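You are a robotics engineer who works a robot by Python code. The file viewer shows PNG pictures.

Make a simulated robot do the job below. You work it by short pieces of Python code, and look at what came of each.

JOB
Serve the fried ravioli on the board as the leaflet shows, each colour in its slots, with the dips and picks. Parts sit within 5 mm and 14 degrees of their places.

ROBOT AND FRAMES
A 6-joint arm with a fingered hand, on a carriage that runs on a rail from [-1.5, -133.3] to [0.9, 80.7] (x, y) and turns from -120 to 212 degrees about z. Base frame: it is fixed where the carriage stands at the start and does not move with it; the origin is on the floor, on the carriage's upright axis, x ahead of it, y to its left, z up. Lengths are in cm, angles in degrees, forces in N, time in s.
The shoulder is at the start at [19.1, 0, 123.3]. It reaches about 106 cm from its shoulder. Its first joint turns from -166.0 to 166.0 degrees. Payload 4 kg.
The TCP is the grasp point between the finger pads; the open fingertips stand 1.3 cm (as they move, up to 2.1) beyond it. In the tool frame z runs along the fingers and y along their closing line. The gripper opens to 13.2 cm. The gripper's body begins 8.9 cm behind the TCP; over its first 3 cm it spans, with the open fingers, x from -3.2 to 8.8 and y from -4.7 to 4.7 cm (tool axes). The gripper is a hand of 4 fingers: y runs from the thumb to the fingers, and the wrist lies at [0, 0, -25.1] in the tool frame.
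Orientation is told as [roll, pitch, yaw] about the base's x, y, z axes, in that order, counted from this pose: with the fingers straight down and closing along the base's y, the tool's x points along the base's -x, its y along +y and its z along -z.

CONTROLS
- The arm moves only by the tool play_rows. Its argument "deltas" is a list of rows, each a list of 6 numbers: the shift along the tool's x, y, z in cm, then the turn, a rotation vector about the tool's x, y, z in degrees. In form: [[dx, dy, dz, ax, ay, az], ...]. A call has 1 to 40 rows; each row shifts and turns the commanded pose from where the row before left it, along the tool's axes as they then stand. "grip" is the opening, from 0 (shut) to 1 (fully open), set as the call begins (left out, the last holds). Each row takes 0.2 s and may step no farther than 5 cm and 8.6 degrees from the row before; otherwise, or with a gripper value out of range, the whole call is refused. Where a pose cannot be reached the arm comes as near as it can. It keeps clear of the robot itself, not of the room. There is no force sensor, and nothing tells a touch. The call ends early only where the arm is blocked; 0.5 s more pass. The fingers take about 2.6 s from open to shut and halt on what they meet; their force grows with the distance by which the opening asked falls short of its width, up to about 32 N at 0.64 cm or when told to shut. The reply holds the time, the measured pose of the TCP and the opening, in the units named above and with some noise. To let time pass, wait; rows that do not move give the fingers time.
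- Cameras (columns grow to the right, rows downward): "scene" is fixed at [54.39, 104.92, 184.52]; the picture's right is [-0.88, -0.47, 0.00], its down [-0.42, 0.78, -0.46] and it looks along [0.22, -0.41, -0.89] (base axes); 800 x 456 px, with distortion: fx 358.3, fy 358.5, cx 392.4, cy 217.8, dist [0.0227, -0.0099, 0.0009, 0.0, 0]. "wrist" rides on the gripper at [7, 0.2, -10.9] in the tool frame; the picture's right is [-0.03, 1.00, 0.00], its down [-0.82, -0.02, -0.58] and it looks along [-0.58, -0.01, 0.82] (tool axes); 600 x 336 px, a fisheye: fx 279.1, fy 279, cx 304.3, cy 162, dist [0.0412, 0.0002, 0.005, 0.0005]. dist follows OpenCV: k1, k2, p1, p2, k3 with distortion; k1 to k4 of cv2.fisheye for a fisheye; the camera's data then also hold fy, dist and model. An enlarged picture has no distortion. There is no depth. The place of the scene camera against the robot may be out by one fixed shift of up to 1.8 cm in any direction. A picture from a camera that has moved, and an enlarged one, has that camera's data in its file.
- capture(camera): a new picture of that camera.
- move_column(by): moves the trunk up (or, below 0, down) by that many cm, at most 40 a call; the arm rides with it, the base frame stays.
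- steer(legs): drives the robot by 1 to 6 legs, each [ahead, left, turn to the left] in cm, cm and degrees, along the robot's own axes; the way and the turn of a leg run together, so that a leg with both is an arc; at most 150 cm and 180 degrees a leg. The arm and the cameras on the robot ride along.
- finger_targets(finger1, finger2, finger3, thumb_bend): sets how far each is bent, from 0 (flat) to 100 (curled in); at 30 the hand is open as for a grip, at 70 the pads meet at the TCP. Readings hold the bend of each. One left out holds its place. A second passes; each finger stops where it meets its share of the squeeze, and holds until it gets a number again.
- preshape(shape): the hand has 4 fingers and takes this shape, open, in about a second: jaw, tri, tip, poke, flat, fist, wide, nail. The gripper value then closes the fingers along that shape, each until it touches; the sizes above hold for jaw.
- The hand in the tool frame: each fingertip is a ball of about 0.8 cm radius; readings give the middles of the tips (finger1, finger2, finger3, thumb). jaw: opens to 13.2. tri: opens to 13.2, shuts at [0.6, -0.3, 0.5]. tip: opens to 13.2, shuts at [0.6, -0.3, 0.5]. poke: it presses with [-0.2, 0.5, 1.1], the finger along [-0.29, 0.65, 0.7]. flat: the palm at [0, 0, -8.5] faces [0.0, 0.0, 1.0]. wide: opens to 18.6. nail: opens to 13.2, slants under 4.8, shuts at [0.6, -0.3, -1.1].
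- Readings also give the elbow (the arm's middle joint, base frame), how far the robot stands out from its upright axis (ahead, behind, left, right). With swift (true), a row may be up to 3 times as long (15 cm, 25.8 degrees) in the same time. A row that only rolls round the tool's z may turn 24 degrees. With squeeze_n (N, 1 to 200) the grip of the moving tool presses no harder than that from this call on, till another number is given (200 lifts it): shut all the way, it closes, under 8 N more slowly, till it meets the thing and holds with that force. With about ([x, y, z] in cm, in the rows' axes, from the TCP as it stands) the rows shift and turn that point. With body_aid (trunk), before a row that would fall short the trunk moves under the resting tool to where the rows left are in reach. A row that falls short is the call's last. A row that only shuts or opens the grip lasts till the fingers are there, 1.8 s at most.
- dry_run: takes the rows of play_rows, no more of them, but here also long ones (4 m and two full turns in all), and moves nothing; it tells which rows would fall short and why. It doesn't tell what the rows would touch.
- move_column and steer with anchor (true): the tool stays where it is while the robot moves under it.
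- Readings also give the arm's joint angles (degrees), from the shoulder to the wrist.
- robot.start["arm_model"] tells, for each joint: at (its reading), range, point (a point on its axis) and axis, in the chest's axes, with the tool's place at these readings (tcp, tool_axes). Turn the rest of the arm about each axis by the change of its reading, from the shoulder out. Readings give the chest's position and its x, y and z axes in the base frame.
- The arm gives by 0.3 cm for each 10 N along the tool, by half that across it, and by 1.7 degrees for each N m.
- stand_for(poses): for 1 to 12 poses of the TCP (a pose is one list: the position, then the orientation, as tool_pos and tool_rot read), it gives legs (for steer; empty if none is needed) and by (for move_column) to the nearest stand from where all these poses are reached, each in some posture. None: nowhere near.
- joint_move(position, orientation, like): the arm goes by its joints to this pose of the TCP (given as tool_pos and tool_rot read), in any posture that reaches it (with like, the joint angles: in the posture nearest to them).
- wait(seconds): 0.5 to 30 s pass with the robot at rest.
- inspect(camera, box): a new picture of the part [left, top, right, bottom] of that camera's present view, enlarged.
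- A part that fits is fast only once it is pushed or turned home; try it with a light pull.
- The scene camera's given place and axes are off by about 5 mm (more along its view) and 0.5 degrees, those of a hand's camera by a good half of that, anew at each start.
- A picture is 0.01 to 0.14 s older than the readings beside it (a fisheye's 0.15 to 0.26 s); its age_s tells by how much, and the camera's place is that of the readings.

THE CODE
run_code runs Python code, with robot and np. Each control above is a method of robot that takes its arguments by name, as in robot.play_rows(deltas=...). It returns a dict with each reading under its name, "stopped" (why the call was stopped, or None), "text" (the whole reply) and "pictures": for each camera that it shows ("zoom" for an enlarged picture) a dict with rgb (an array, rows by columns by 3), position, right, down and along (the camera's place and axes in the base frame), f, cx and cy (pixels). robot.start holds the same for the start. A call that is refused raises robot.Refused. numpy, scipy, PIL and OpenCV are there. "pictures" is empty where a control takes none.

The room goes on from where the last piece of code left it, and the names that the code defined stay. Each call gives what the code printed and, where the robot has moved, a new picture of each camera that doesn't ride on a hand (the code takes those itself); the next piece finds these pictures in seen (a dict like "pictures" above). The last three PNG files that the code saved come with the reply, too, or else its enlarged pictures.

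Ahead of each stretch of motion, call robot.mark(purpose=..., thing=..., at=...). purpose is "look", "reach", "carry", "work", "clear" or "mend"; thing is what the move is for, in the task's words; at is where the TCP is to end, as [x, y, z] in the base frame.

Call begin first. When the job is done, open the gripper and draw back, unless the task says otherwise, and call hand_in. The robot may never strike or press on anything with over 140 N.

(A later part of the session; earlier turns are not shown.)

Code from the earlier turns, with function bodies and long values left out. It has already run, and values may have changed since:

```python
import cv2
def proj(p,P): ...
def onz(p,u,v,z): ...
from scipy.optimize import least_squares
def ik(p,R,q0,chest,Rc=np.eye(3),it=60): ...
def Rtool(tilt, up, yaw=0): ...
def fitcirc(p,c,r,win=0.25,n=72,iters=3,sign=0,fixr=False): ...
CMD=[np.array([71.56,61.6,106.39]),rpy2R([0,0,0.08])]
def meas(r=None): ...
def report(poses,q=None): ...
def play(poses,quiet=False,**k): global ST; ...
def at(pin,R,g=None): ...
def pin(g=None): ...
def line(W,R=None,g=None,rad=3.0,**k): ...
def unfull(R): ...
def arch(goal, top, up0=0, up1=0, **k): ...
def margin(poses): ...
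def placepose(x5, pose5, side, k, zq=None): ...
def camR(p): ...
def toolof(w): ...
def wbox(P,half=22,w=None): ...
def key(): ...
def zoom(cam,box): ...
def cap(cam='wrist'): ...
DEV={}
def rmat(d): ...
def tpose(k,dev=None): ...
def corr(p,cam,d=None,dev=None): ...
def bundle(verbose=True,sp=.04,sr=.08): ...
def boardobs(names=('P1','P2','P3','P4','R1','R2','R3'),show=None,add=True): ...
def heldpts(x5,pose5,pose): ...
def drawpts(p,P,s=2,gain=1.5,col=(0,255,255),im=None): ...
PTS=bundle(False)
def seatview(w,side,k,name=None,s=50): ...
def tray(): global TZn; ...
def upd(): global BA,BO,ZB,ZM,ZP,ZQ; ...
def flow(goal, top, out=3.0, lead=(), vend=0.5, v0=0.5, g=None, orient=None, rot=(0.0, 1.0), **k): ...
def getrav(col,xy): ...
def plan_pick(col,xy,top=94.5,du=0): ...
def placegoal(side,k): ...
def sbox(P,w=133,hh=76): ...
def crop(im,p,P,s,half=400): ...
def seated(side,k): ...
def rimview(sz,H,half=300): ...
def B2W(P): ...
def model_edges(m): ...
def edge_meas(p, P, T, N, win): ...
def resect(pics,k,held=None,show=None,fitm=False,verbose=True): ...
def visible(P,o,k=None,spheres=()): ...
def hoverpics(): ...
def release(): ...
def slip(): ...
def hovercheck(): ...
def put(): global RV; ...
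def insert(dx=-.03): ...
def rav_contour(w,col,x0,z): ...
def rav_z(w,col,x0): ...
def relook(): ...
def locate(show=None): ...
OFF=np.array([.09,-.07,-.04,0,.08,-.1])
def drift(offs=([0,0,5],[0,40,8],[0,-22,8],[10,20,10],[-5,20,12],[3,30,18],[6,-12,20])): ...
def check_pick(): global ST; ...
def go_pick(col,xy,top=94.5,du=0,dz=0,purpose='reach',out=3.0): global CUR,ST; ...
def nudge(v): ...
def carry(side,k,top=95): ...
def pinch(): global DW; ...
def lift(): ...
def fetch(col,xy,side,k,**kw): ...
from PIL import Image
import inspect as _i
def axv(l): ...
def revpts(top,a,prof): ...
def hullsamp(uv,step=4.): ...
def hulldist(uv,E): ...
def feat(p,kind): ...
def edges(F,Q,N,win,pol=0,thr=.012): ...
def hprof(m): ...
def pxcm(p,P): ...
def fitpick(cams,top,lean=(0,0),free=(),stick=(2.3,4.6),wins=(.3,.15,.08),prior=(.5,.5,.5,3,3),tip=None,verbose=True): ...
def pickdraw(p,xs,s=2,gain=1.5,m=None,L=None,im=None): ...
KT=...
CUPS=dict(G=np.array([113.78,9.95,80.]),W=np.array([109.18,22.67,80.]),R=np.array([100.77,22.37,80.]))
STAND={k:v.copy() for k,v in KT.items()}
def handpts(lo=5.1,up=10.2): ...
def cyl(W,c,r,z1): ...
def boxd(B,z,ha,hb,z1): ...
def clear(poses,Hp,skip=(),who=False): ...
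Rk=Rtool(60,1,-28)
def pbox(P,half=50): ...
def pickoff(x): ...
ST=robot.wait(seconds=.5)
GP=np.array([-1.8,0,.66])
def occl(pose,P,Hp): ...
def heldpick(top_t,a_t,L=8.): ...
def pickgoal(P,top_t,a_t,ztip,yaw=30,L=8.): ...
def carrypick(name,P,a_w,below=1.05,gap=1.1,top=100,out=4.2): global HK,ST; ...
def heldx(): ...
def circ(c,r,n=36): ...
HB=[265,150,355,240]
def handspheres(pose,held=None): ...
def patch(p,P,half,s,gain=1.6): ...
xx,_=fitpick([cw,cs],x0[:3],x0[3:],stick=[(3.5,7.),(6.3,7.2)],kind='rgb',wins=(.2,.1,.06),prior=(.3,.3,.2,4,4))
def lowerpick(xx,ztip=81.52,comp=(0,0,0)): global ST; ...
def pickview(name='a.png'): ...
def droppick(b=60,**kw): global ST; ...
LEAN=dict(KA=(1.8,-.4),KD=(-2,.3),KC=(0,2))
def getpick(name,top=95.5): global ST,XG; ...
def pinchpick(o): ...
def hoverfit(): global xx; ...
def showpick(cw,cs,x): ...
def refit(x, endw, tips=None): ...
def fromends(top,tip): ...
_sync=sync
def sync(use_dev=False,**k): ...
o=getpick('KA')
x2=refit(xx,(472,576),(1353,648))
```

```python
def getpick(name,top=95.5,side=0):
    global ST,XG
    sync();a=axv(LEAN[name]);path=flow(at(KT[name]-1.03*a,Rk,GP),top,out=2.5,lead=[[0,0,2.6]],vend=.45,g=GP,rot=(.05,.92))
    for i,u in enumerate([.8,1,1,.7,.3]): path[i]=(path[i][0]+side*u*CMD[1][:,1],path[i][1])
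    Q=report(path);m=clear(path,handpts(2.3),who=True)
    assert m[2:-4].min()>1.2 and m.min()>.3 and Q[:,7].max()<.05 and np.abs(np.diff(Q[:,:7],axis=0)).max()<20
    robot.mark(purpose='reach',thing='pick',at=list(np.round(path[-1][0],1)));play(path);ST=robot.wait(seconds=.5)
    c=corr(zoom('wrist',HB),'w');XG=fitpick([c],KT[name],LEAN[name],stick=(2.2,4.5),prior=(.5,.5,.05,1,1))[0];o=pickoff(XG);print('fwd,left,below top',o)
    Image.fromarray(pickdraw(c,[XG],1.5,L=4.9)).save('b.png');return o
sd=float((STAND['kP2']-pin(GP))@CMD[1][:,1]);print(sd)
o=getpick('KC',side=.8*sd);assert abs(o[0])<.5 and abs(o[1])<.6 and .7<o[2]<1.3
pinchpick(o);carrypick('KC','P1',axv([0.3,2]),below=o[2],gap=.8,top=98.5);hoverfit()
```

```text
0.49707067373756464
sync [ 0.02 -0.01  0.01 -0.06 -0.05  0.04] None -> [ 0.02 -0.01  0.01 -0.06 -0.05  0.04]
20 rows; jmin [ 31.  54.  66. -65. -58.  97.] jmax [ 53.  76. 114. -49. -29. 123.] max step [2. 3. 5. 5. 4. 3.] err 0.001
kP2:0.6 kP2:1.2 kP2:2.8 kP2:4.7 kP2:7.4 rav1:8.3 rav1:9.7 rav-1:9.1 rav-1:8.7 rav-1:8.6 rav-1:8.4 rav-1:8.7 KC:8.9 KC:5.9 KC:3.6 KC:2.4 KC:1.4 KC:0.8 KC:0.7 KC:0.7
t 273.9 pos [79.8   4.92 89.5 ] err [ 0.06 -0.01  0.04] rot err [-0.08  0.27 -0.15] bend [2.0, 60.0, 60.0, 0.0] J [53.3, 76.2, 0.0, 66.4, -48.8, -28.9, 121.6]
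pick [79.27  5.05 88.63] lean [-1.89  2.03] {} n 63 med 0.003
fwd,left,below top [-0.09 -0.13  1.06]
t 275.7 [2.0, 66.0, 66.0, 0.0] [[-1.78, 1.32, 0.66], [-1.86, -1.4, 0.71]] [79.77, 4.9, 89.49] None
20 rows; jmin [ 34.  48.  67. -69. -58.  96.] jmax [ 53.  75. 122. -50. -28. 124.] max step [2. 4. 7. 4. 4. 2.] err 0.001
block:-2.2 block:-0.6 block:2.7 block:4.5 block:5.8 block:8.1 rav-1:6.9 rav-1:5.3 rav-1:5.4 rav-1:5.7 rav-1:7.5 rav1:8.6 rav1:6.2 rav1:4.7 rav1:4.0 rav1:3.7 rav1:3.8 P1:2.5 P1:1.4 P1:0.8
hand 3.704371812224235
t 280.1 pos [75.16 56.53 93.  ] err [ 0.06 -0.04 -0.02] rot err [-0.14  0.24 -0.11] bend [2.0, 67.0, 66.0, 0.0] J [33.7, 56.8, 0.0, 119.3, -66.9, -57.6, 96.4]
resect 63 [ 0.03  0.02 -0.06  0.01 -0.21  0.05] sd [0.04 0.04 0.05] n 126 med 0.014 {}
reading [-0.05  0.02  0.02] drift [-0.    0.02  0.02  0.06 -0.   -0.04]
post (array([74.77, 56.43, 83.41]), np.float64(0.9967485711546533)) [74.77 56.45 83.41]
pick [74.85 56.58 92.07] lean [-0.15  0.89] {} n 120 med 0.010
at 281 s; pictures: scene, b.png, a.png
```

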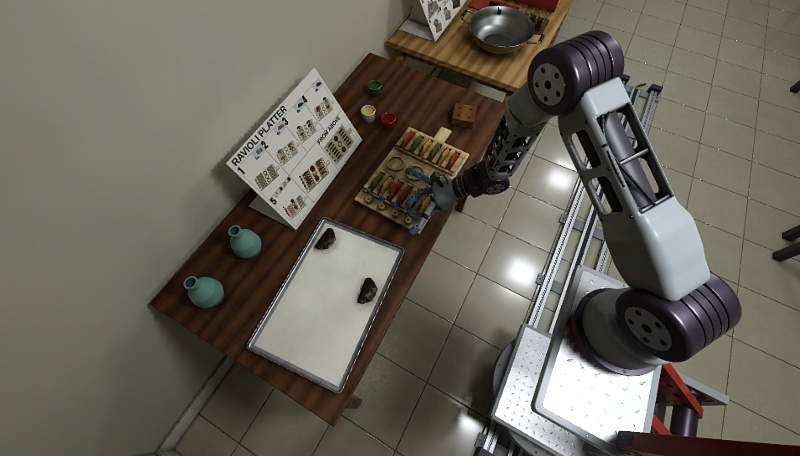

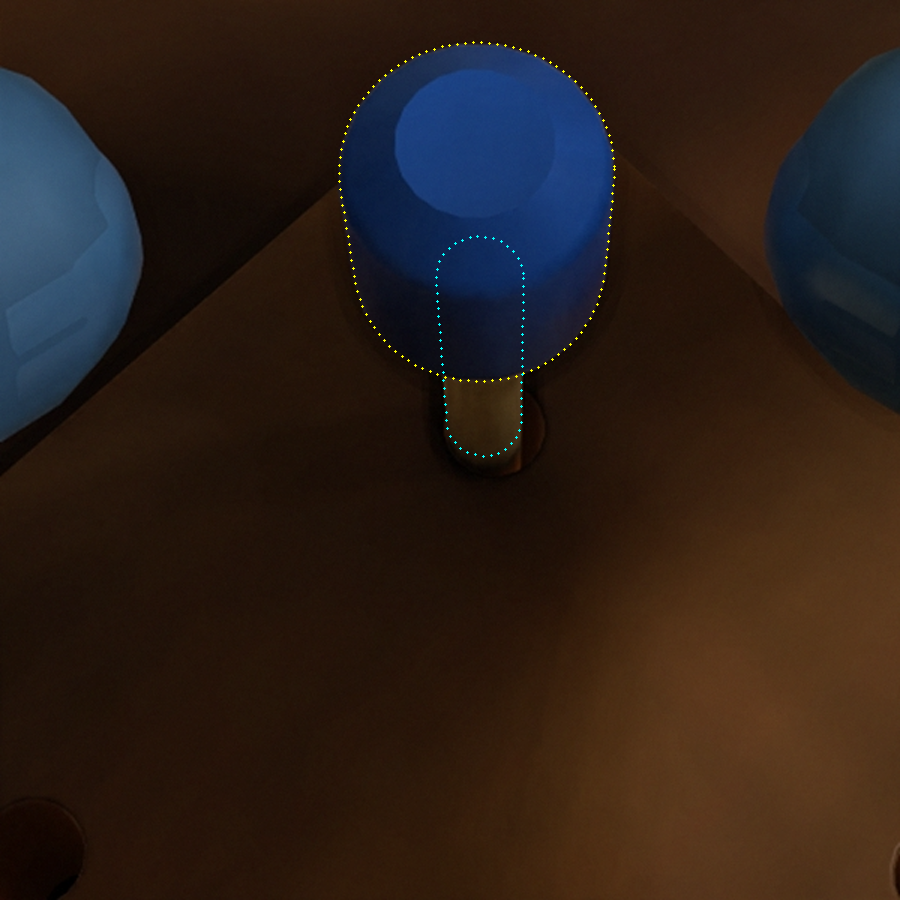

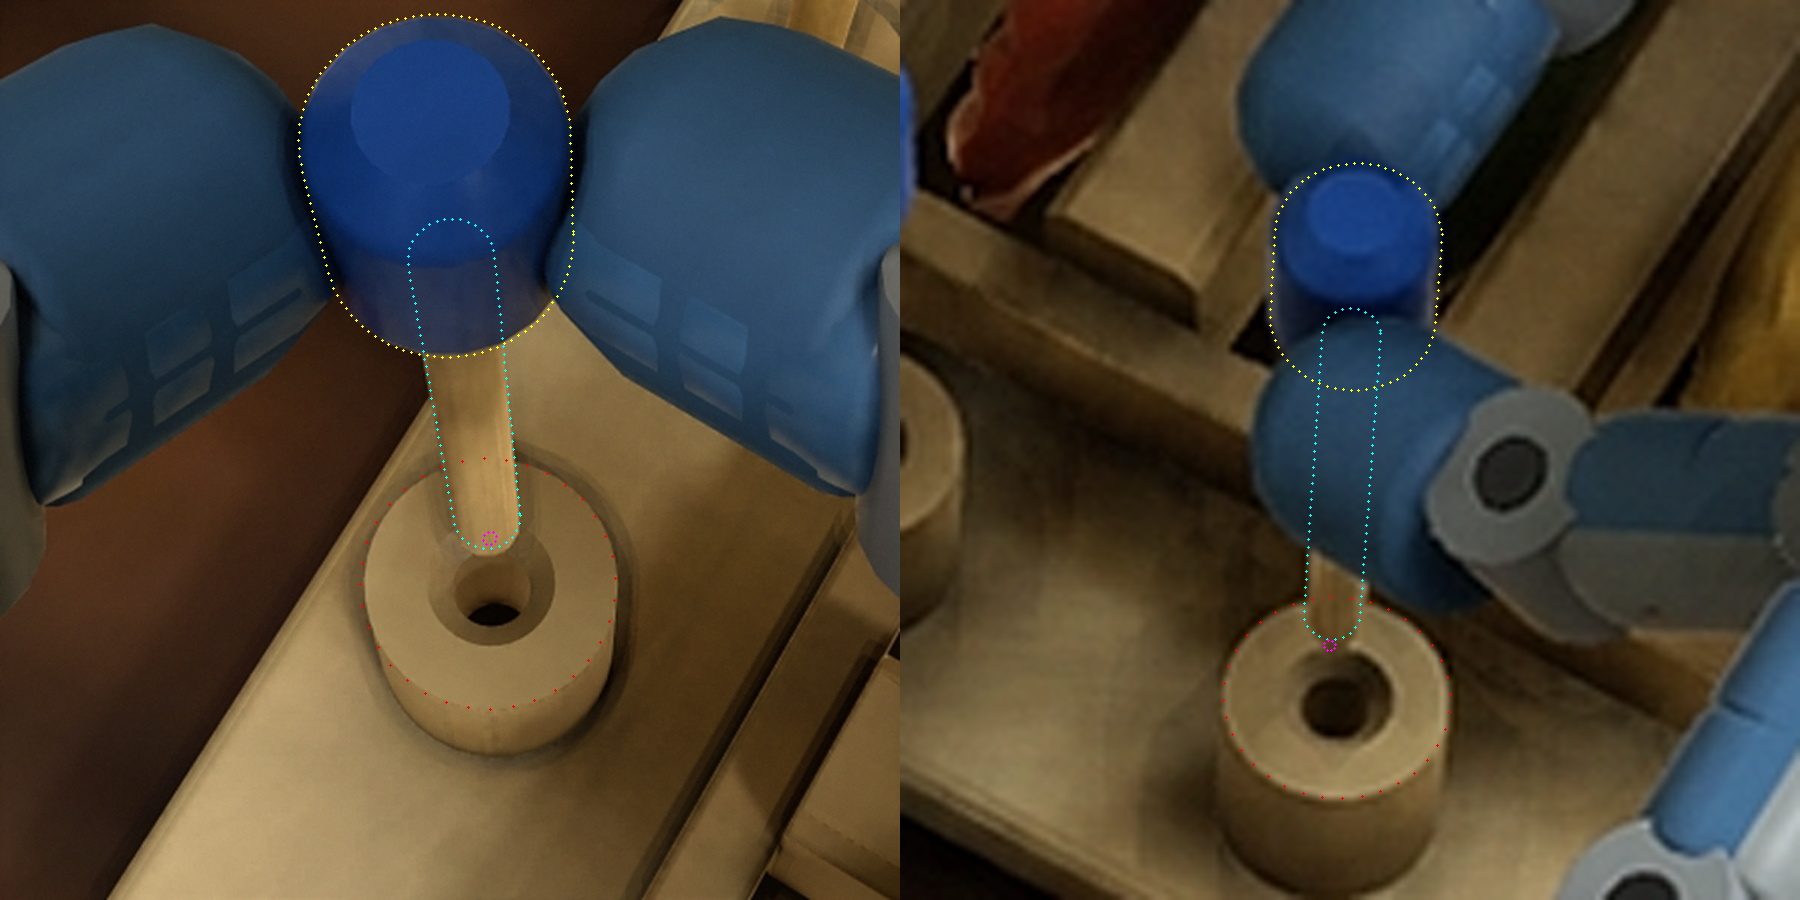

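```python
x2=refit(xx,(487,524),(1333,654));lowerpick(x2,ztip=81.45);pickview()
GC=np.array([-1.8,0,.78])
Rc=np.eye(3);q0=np.array([0,85,0,45,0,-10,90.])
for yc,zc in((30,123.35),(22,123.35),(15,123.35),(22,113),(22,131)):
  for tilt in(45,50,55,60):
    ch=np.array([19.6,yc,zc]);s='yc %d z %d tilt %d:'%(yc,zc,tilt)
    for n in 'RWG':
        c=CUPS[n]+[0,0,2.6];az=np.degrees(np.arctan2(c[1]-yc,c[0]-19.6));p,R=at(c,Rtool(tilt,1,az),GC);wr=p-25.13*R[:,2];q,e=ik(p,R,q0,ch)
        s+='  %s d %.1f J4 %.0f J6 %.0f e %.1f'%(n,np.linalg.norm(wr-ch),q[3],q[5],e)
    print(s)
```

```text
refit [74.88 56.6  92.01  0.4   1.14] res [ 0.1  0.2 -0.4 -0.2 -0.5  0.4 -0.4  0.3 -0.9] tip [74.82 56.45 84.26]
tip off [ 0.06 -0.01  0.85] lean [0.4  1.14]
t 282.2 pos [75.01 56.4  90.18] err [ 0.03 -0.01 -0.03] rot err [-0.02  0.25  0.13] bend [2.0, 67.0, 66.0, 0.0] J [34.3, 61.3, 0.0, 117.0, -66.7, -59.5, 95.0]
resect 64 [ 0.05  0.03  0.17 -0.12 -0.06  0.03] sd [0.03 0.04 0.04] n 131 med 0.017 {}
expected [74.79 56.46 89.43  0.    0.  ]
yc 30 z 123 tilt 45:  R d 67.9 J4 76 J6 -14 e 0.0  W d 75.8 J4 50 J6 2 e 0.0  G d 82.0 J4 19 J6 20 e 1.9
yc 30 z 123 tilt 50:  R d 66.8 J4 79 J6 -22 e 0.0  W d 74.7 J4 55 J6 -7 e 0.0  G d 80.9 J4 26 J6 10 e 0.5
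yc 30 z 123 tilt 55:  R d 66.0 J4 81 J6 -30 e 0.0  W d 73.8 J4 58 J6 -15 e 0.0  G d 79.9 J4 24 J6 4 e 0.0
yc 30 z 123 tilt 60:  R d 65.5 J4 83 J6 -38 e 0.0  W d 73.2 J4 60 J6 -23 e 0.0  G d 79.2 J4 31 J6 -6 e 0.0
yc 22 z 123 tilt 45:  R d 67.5 J4 77 J6 -14 e 0.0  W d 75.6 J4 52 J6 1 e 0.0  G d 80.7 J4 8 J6 25 e 0.9
yc 22 z 123 tilt 50:  R d 66.5 J4 80 J6 -23 e 0.0  W d 74.4 J4 56 J6 -7 e 0.0  G d 79.6 J4 28 J6 9 e 0.0
yc 22 z 123 tilt 55:  R d 65.7 J4 82 J6 -31 e 0.0  W d 73.6 J4 59 J6 -16 e 0.0  G d 78.6 J4 36 J6 -2 e 0.0
yc 22 z 123 tilt 60:  R d 65.1 J4 83 J6 -38 e 0.0  W d 72.9 J4 61 J6 -24 e 0.0  G d 78.0 J4 40 J6 -11 e 0.0
yc 15 z 123 tilt 45:  R d 67.8 J4 77 J6 -14 e 0.0  W d 75.9 J4 50 J6 2 e 0.0  G d 80.1 J4 21 J6 18 e 0.0
yc 15 z 123 tilt 50:  R d 66.8 J4 79 J6 -22 e 0.0  W d 74.8 J4 55 J6 -7 e 0.0  G d 79.0 J4 33 J6 6 e 0.0
yc 15 z 123 tilt 55:  R d 66.0 J4 81 J6 -30 e 0.0  W d 73.9 J4 58 J6 -15 e 0.0  G d 78.0 J4 39 J6 -4 e 0.0
yc 15 z 123 tilt 60:  R d 65.5 J4 83 J6 -38 e 0.0  W d 73.2 J4 60 J6 -23 e 0.0  G d 77.4 J4 43 J6 -13 e 0.0
yc 22 z 113 tilt 45:  R d 65.0 J4 84 J6 -9 e 0.0  W d 73.3 J4 60 J6 5 e 0.0  G d 78.6 J4 36 J6 18 e 0.0
yc 22 z 113 tilt 50:  R d 63.7 J4 87 J6 -18 e 0.0  W d 72.0 J4 65 J6 -4 e 0.0  G d 77.3 J4 44 J6 8 e 0.0
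yc 22 z 113 tilt 55:  R d 62.6 J4 89 J6 -26 e 0.0  W d 70.8 J4 68 J6 -13 e 0.0  G d 76.1 J4 49 J6 -2 e 0.0
yc 22 z 113 tilt 60:  R d 61.7 J4 91 J6 -34 e 0.0  W d 69.9 J4 71 J6 -21 e 0.0  G d 75.1 J4 53 J6 -11 e 0.0
yc 22 z 131 tilt 45:  R d 70.3 J4 70 J6 -16 e 0.0  W d 78.0 J4 39 J6 2 e 0.0  G d 83.1 J4 11 J6 19 e 3.5
yc 22 z 131 tilt 50:  R d 69.5 J4 72 J6 -24 e 0.0  W d 77.1 J4 44 J6 -7 e 0.0  G d 82.1 J4 19 J6 8 e 2.0
yc 22 z 131 tilt 55:  R d 68.9 J4 74 J6 -32 e 0.0  W d 76.4 J4 48 J6 -15 e 0.0  G d 81.3 J4 13 J6 5 e 1.6
yc 22 z 131 tilt 60:  R d 68.6 J4 75 J6 -39 e 0.0  W d 76.0 J4 50 J6 -23 e 0.0  G d 80.9 J4 10 J6 -0 e 0.5
at 282 s; pictures: scene, a.png
```

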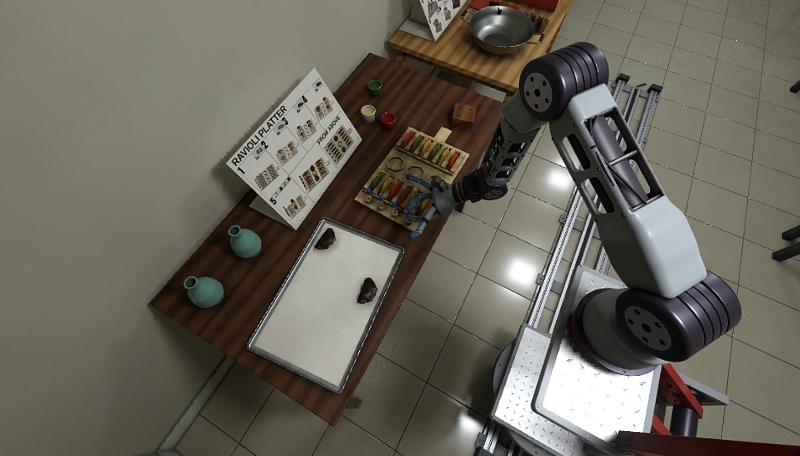

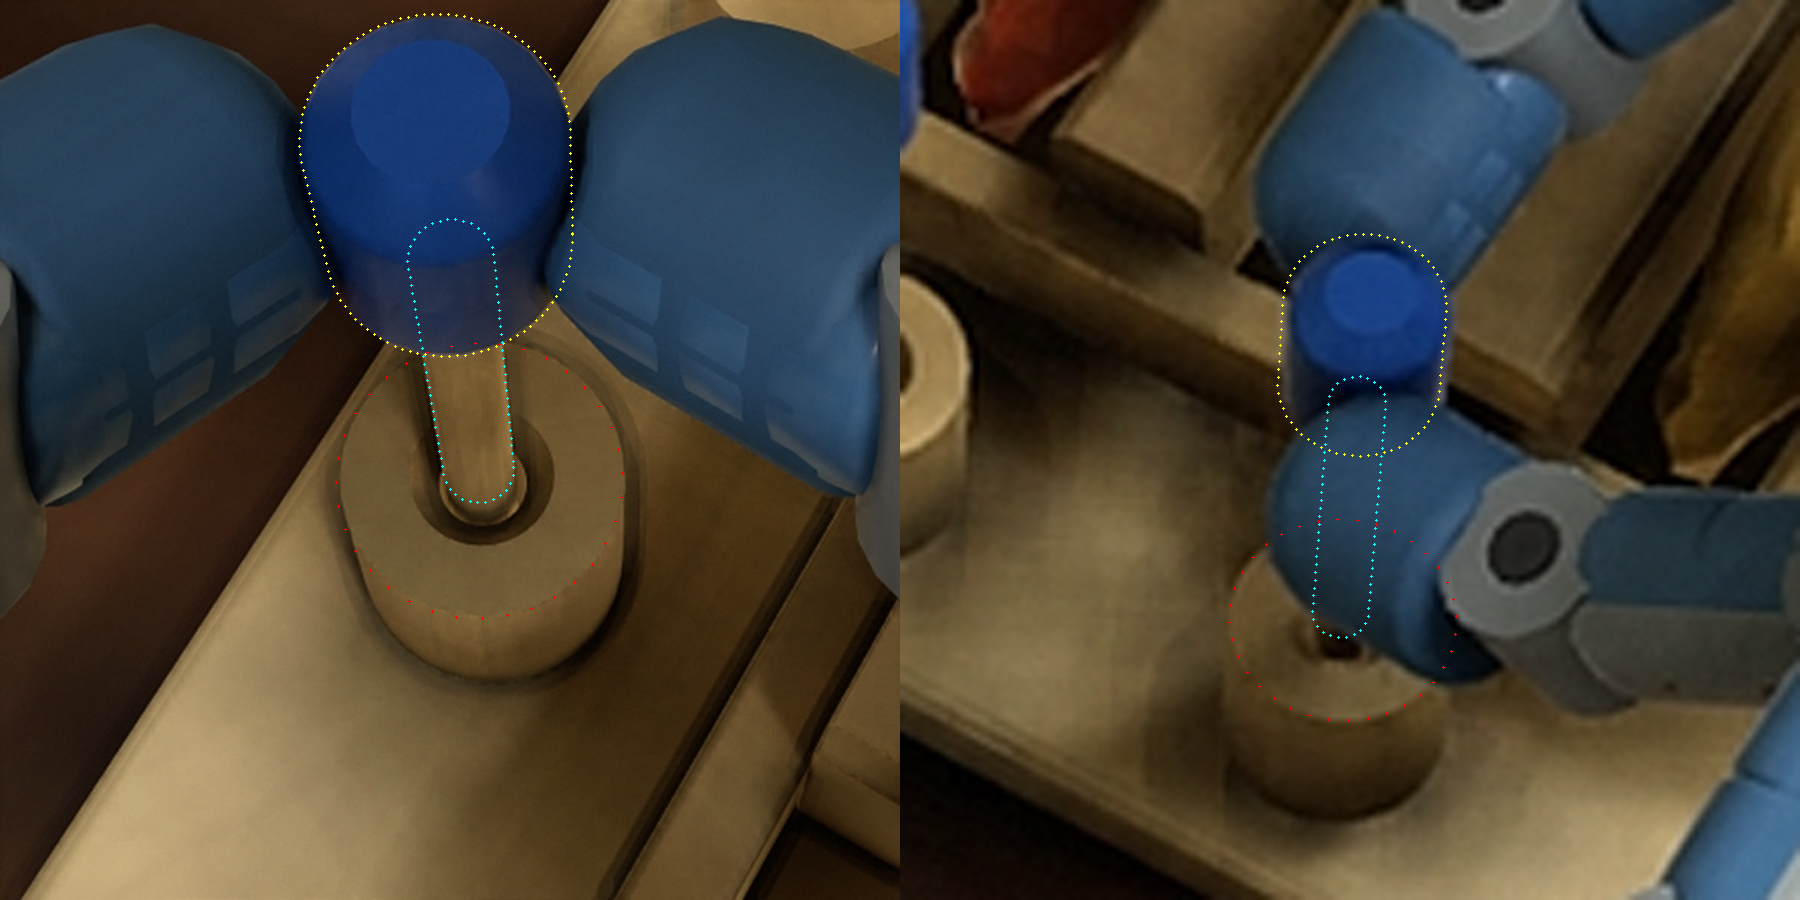

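```python
droppick(50,finger1=46,thumb_bend=46);print(ST['fingertips'])
```

```text
t 283.5 [25.0, 60.0, 59.0, 35.0] [[-1.85, 2.41, 0.57], [-1.83, -2.64, 0.66]] [75.01, 56.39, 90.2] None
resect 64 [ 0.04  0.01 -0.06 -0.02 -0.28 -0.01] sd [0.03 0.03 0.04] n 128 med 0.013 {}
pick [74.57 56.2  89.21] lean [-3.27 -2.86] {} n 103 med 0.006
post [74.77 56.45 83.41]
[[1.84, 7.86, 0.22], [-1.85, 2.41, 0.57], [-1.83, -2.64, 0.66], [1.81, -6.82, 0.63]]
at 283 s; pictures: scene, a.png
```

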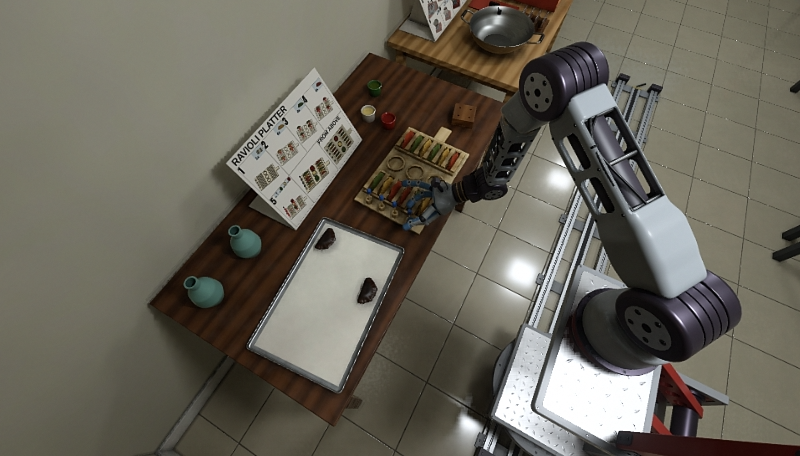

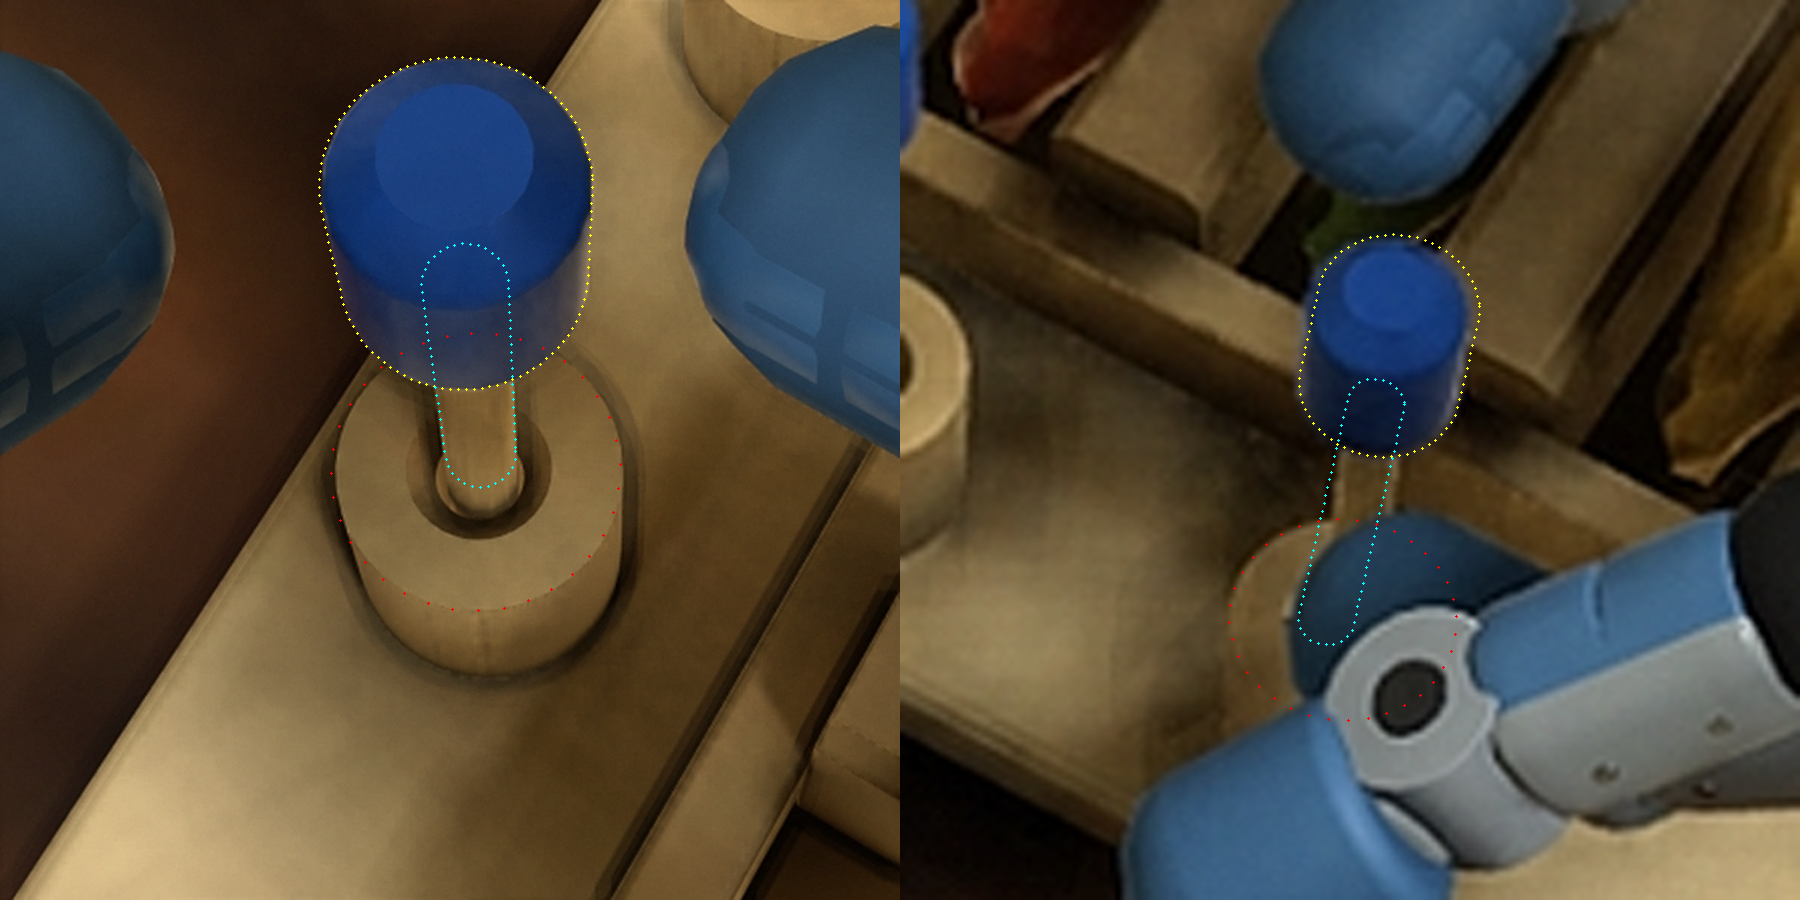

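```python
P0=pin(GP);path=line([P0+[0,0,3.5],P0+[3,1.5,8]],g=GP,rad=2.5,vmax=2.5,v0=.3,v1=.3);report(path);m=clear(path,handpts(2.4,6),who=True);assert m.min()>.4
robot.mark(purpose='clear',thing='pick',at=list(np.round(path[-1][0],1)));play(path);print(ST['fingertips'])
robot.mark(purpose='reach',thing='red dip',at=[101.0,22.5,84.4])
ST=robot.steer(legs=[[0,-48,0]]);print(ST['text'])
```

```text
6 rows; jmin [ 31.  51. 118. -68. -59.  95.] jmax [ 34.  60. 119. -67. -56. 104.] max step [1. 3. 1. 0. 1. 2.] err 0.0
kP1:0.8 kP1:1.4 kP1:3.0 kP2:4.7 kP2:5.6 kP2:6.3
t 285.2 pos [78.06 57.84 98.23] err [ 0.08 -0.07  0.02] rot err [-0.06  0.22 -0.15] bend [40.0, 50.0, 50.0, 46.0] J [30.7, 50.8, 0.0, 119.0, -67.9, -55.8, 104.1]
[[1.83, 5.69, 0.67], [-1.8, 4.15, 0.5], [-1.75, -3.99, 0.62], [1.81, -4.77, 0.5]]
time: 288.2
tool_pos: [77.55, 11.14, 98.09]
tool_rot: [-5.5, 60.0, -154.4]
opening: 8.08
shape: fingers
bend: [46.0, 50.0, 50.0, 46.0]
fingertips: [[1.75, 4.83, 0.52], [-1.8, 4.15, 0.5], [-1.75, -3.99, 0.62], [1.79, -4.79, 0.59]]
joint angles: [30.7, 50.8, 0.0, 118.9, -68.0, -55.8, 104.1]
elbow: [49.92, 5.12, 146.92]
trunk travel left (down, up): [-54.8, 8.1]
robot x, y, heading: [0.35, 22.81, 0.4]
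stands out: [82.2, 30.0, 81.2, 179.2]
chest position: [19.33, 22.9, 123.31]
chest axes: [[1.0, 0.0071, 0.0], [-0.0071, 1.0, 0.0], [0.0, 0.0, 1.0]]
at 288 s; pictures: scene
```

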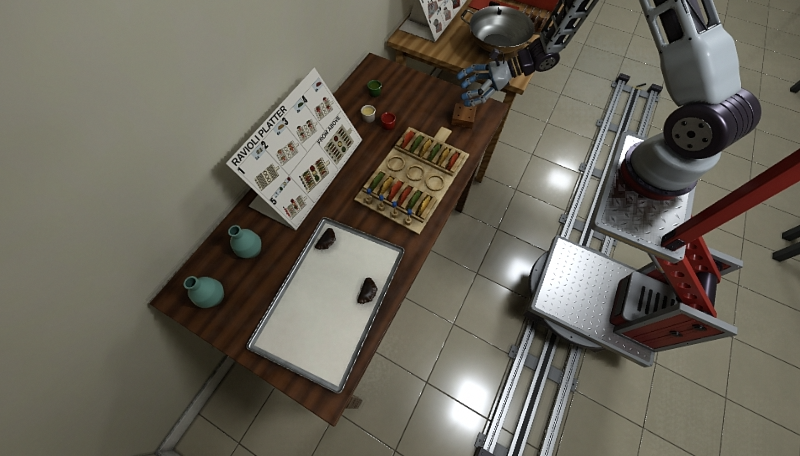

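```python
p,R=meas();CMD[:]=[p-OFF[:3],R];
offs=([0,0,5],[10,20,0],[15,-5,0],[0,25,5],[-5,10,10],[20,10,-5],[8,-10,8])
sync(offs=offs);sync(offs=offs);print(CMD[0],meas()[0]-OFF[:3])
w=cap();cw=corr(w,'w');P=np.vstack([circ(v+[0,0,4],2.5) for k,v in CUPS.items()]+[circ(PTS[k],3.2) for k in('R1','R2','R3')])
Image.fromarray(drawpts(cw,P,3,1.4)).save('a.png')
zb=zoom('scene',[345,120,478,240]);zb1=zoom('scene',[352,165,485,241]);zb2=zoom('scene',[352,115,485,191])
Image.fromarray(np.vstack([np.clip(cv2.resize(z['rgb'],None,fx=2,fy=2,interpolation=cv2.INTER_CUBIC)*1.5,0,255).astype(np.uint8) for z in(zb2,zb1)])).save('b.png')
for k in('R1','R2','R3'): print(k,PTS[k],fitcirc(corr(zb2 if k=='R3' else zb,'s'),PTS[k],3.2,win=.2))
```

```text
sync [ 0.05  0.04  0.09 -0.02 -0.01  0.06] None -> [ 0.05  0.04  0.09 -0.02 -0.01  0.06]
sync [ 0.   -0.   -0.01  0.03 -0.03  0.01] None -> [ 0.   -0.   -0.01  0.03 -0.03  0.01]
[77.51 11.25 98.21] [77.46 11.21 98.13]
R1 [73.62 38.72 82.35] (array([73.65, 38.74, 82.35]), np.float64(3.1973937442624596), np.float64(0.007291236988415859))
R2 [81.42 38.36 82.34] (array([81.45, 38.35, 82.34]), np.float64(3.194189831966422), np.float64(0.008395493824769062))
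R3 [89.21 37.99 82.34] (array([89.2 , 37.99, 82.34]), np.float64(3.194141723741479), np.float64(0.005204117903836267))
at 288 s; pictures: scene, a.png, b.png
```

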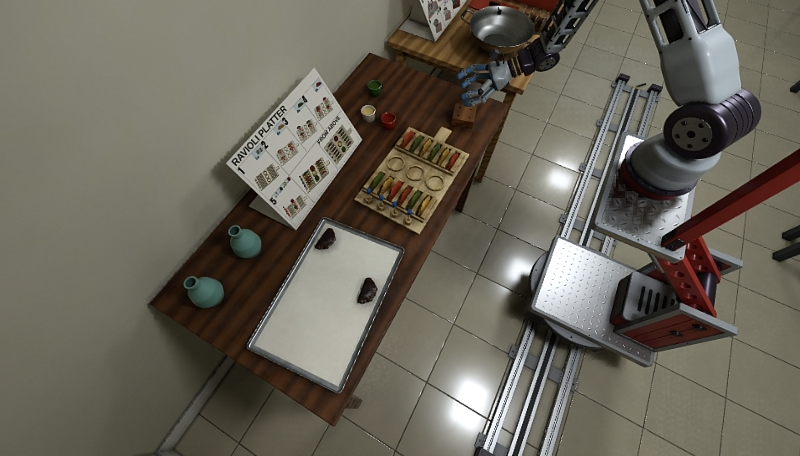

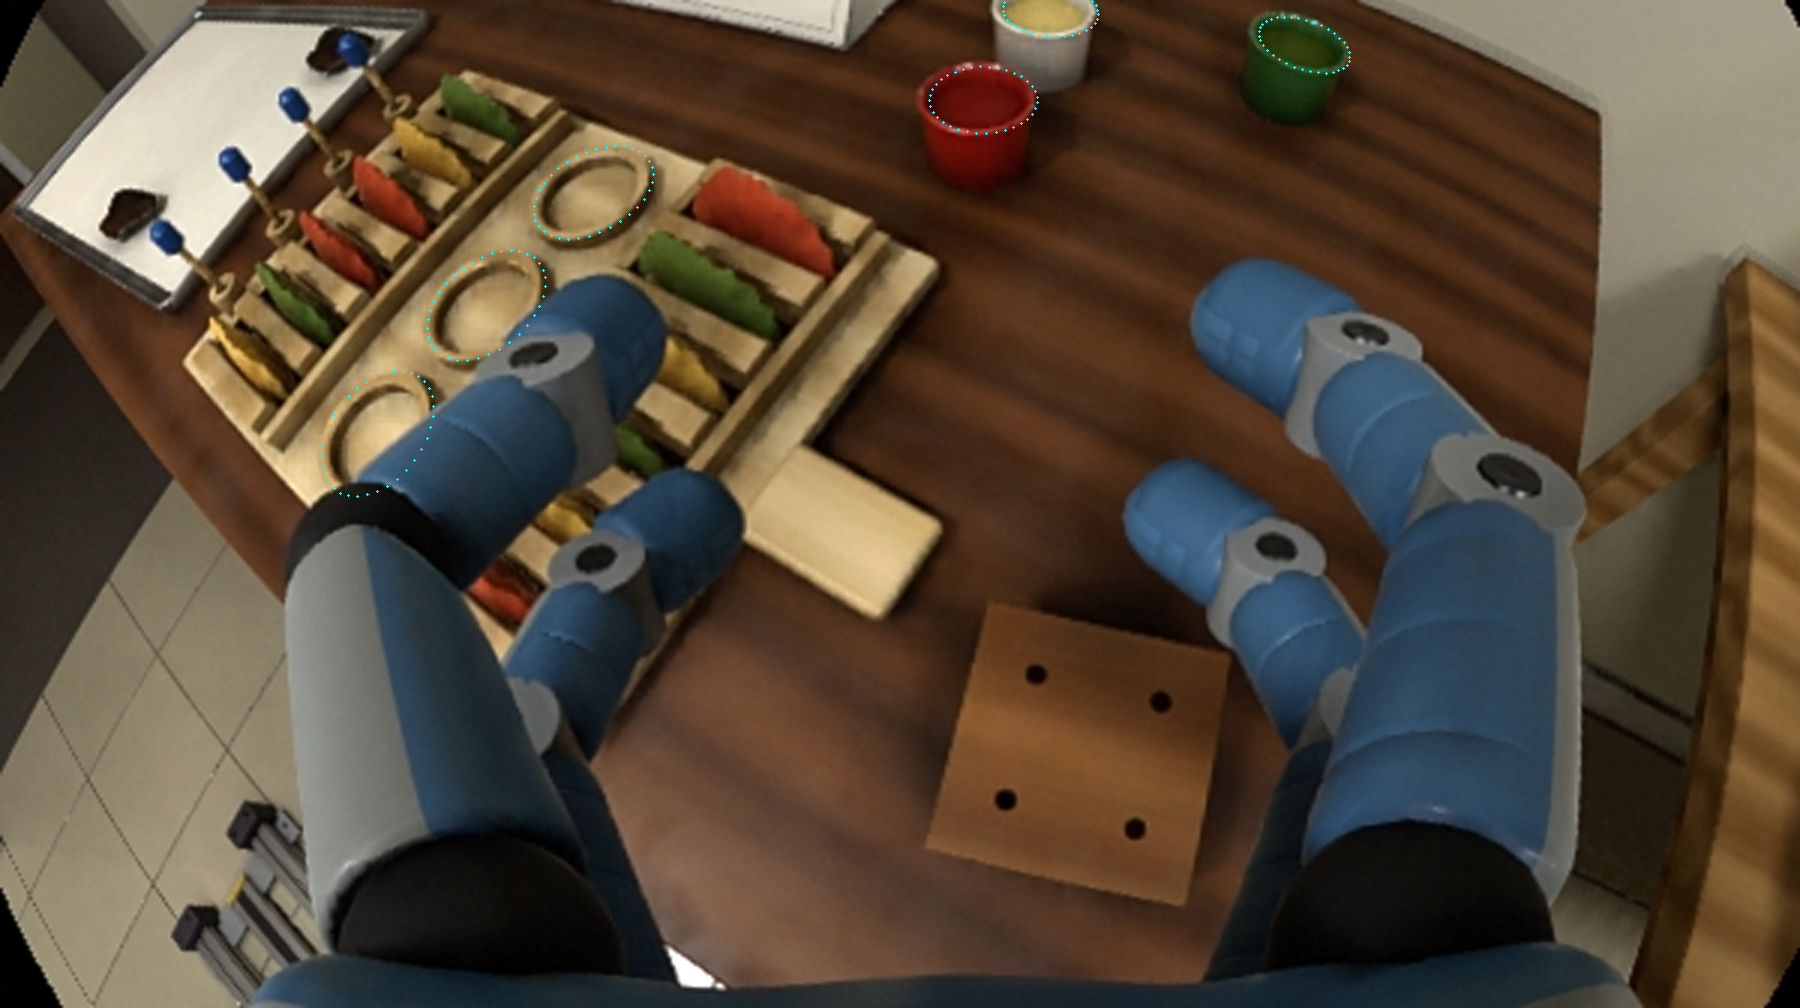

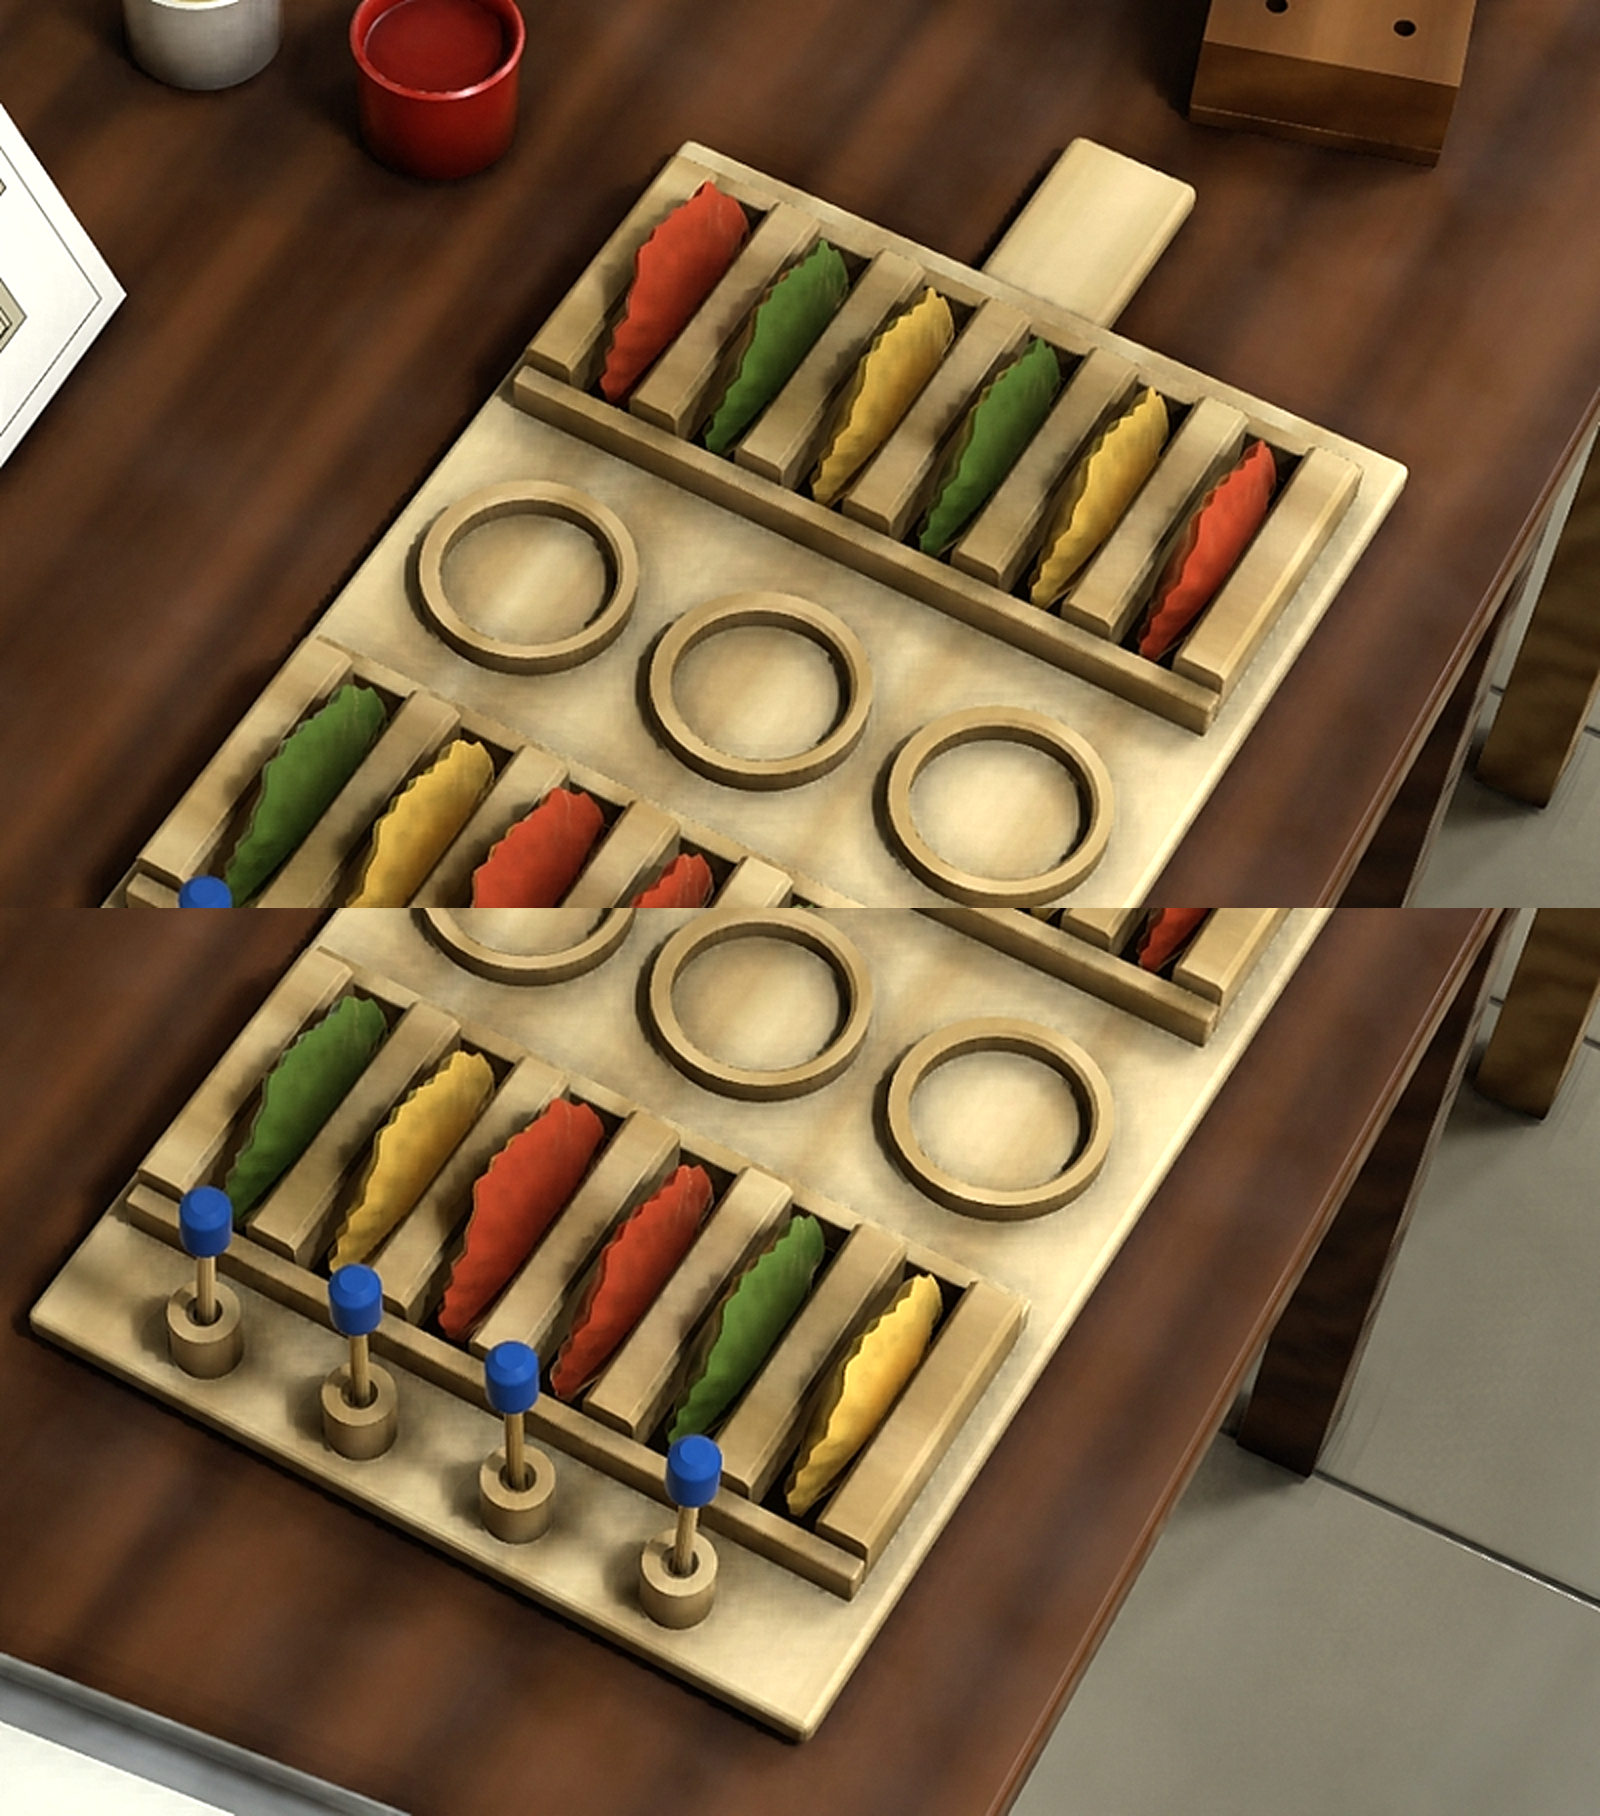

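```python
k=key();DEV[k]=np.zeros(6)
pics=[zoom('wrist',b) for b in([150,20,300,170],[50,20,200,170],[200,60,330,210])]
src=_i.getsource(resect).replace("(45 if fitm else 26)","(45 if fitm else far)").replace("verbose=True):","verbose=True,far=26):").replace("v&=Pt[:,0]>-3.2*Pt[:,2]","v&=Pt[:,0]>-3.2*Pt[:,2]");exec(src)
DEV[k]=resect(pics,k,None,far=45)[0]
wc1=zoom('wrist',[290,0,380,70]);wc2=zoom('wrist',[400,0,465,50]);zd=zoom('scene',[345,66,415,140]);cd=corr(zd,'s')
def rimfit(cams,c,r=2.5,fixr=False,wins=(.35,.2,.1),pz=1.):
    x=np.r_[c,r];x0=x.copy()
    for win in wins:
        M=[]
        for p in cams:
            sc=pxcm(p,x[:3]);uv=proj(p,circ(x[:3],x[3],90));Q,N=hullsamp(uv,max(2.5,sc*.1));dn=np.diff(proj(p,np.array([x[:3],x[:3]-[0,0,1]])),axis=0)[0]/sc
            keep=(N@dn<.12) if np.linalg.norm(dn)>.15 else np.ones(len(Q),bool)
            E,w,ok=edges(feat(p,'rgb'),Q[keep],N[keep],win*sc);M.append((p,E,w,sc))
        f=lambda x:np.r_[np.concatenate([hulldist(proj(p,circ(x[:3],x0[3] if fixr else x[3],90)),E)/sc*w for p,E,w,sc in M])/.02,(x[2]-x0[2])/pz,(x[3]-x0[3])/.3]
        s=least_squares(f,x,loss='cauchy');x=s.x
    print('rim',x,'n',len(s.fun),'med %.3f'%(np.median(abs(s.fun))*.02));return x
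CR={}
for n,wc in(('R',wc1),('W',wc1),('G',wc2)):
    c=onz(cd,*proj(cd,CUPS[n]+[0,0,4])[0],84.3)[0];CR[n]=rimfit([cd,corr(wc,'w')],c)
def cupdraw(p,xs,s=1.5,rb=2.3,H=4.3,gain=1.5):
    im=drawpts(p,np.vstack([circ(x[:3],x[3],60) for x in xs]),s,gain);return drawpts(p,np.vstack([circ(x[:3]-[0,0,H-.2],rb,60) for x in xs]),s,im=im,col=(255,255,0))
Image.fromarray(np.hstack([cupdraw(corr(wc1,'w'),CR.values()),cupdraw(cd,CR.values(),2)[:900,400:1200]])).save('a.png')
```

```text
resect 67 [-0.04  0.04  0.07 -0.24 -0.15 -0.35] sd [0.05 0.02 0.06] n 158 med 0.008 {}
rim [100.75  22.49  84.06   2.69] n 128 med 0.016
rim [109.14  22.81  84.05   2.72] n 96 med 0.015
rim [113.81  10.08  84.16   2.55] n 110 med 0.027
at 288 s; pictures: a.png
```

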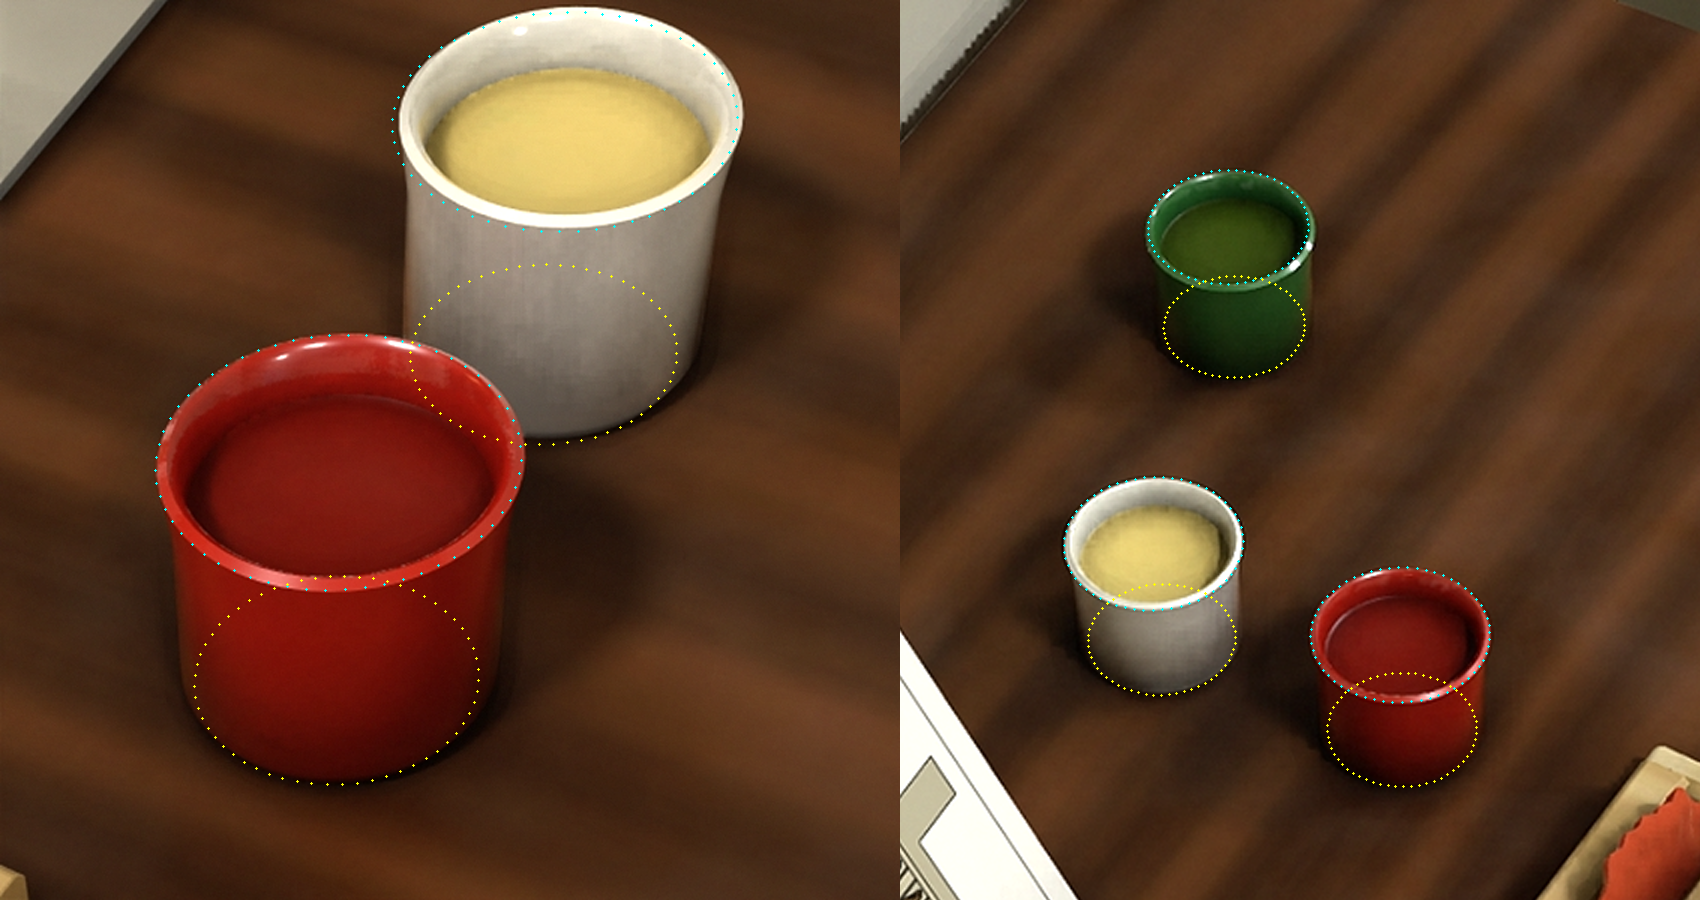

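```python
wr=corr(zoom('wrist',[170,37,226,93]),'w');im=cv2.resize(np.clip(wr['rgb']*1.3,0,255).astype(np.uint8),None,fx=2,fy=2,interpolation=cv2.INTER_CUBIC);im0=im.copy()
c3=fitcirc(wr,PTS['R3'],3.2,win=.15);print(c3,fitcirc(wr,c3[0],2.62,win=.1))
im=drawpts(wr,circ(c3[0],2.6,48),2,im=im);im=drawpts(wr,circ(c3[0]*[1,1,0]+[0,0,81.4],2.6,48),2,im=im,col=(255,0,255))
wc=corr(zoom('wrist',[297,12,353,68]),'w');x=rimfit([wc],CR['R'][:3],2.69,pz=.001)
im2=drawpts(wc,circ(x[:3],x[3],48),2,1.6)
for z,r,col in((82.6,2.5,(255,255,0)),(80.3,2.5,(255,255,0)),(80.0,2.25,(0,255,0))): im2=drawpts(wc,circ(np.r_[x[:2],z],r,48),2,im=im2,col=col)
Image.fromarray(im).save('a.png');Image.fromarray(im2).save('b.png')
```

```text
(array([89.21, 38.  , 82.34]), np.float64(3.1968512587688447), np.float64(0.003801033519357455)) (array([89.13, 37.83, 82.34]), np.float64(2.598591066729298), np.float64(0.005112698171038176))
rim [100.79  22.52  84.06   2.65] n 70 med 0.010
at 288 s; pictures: a.png, b.png
```

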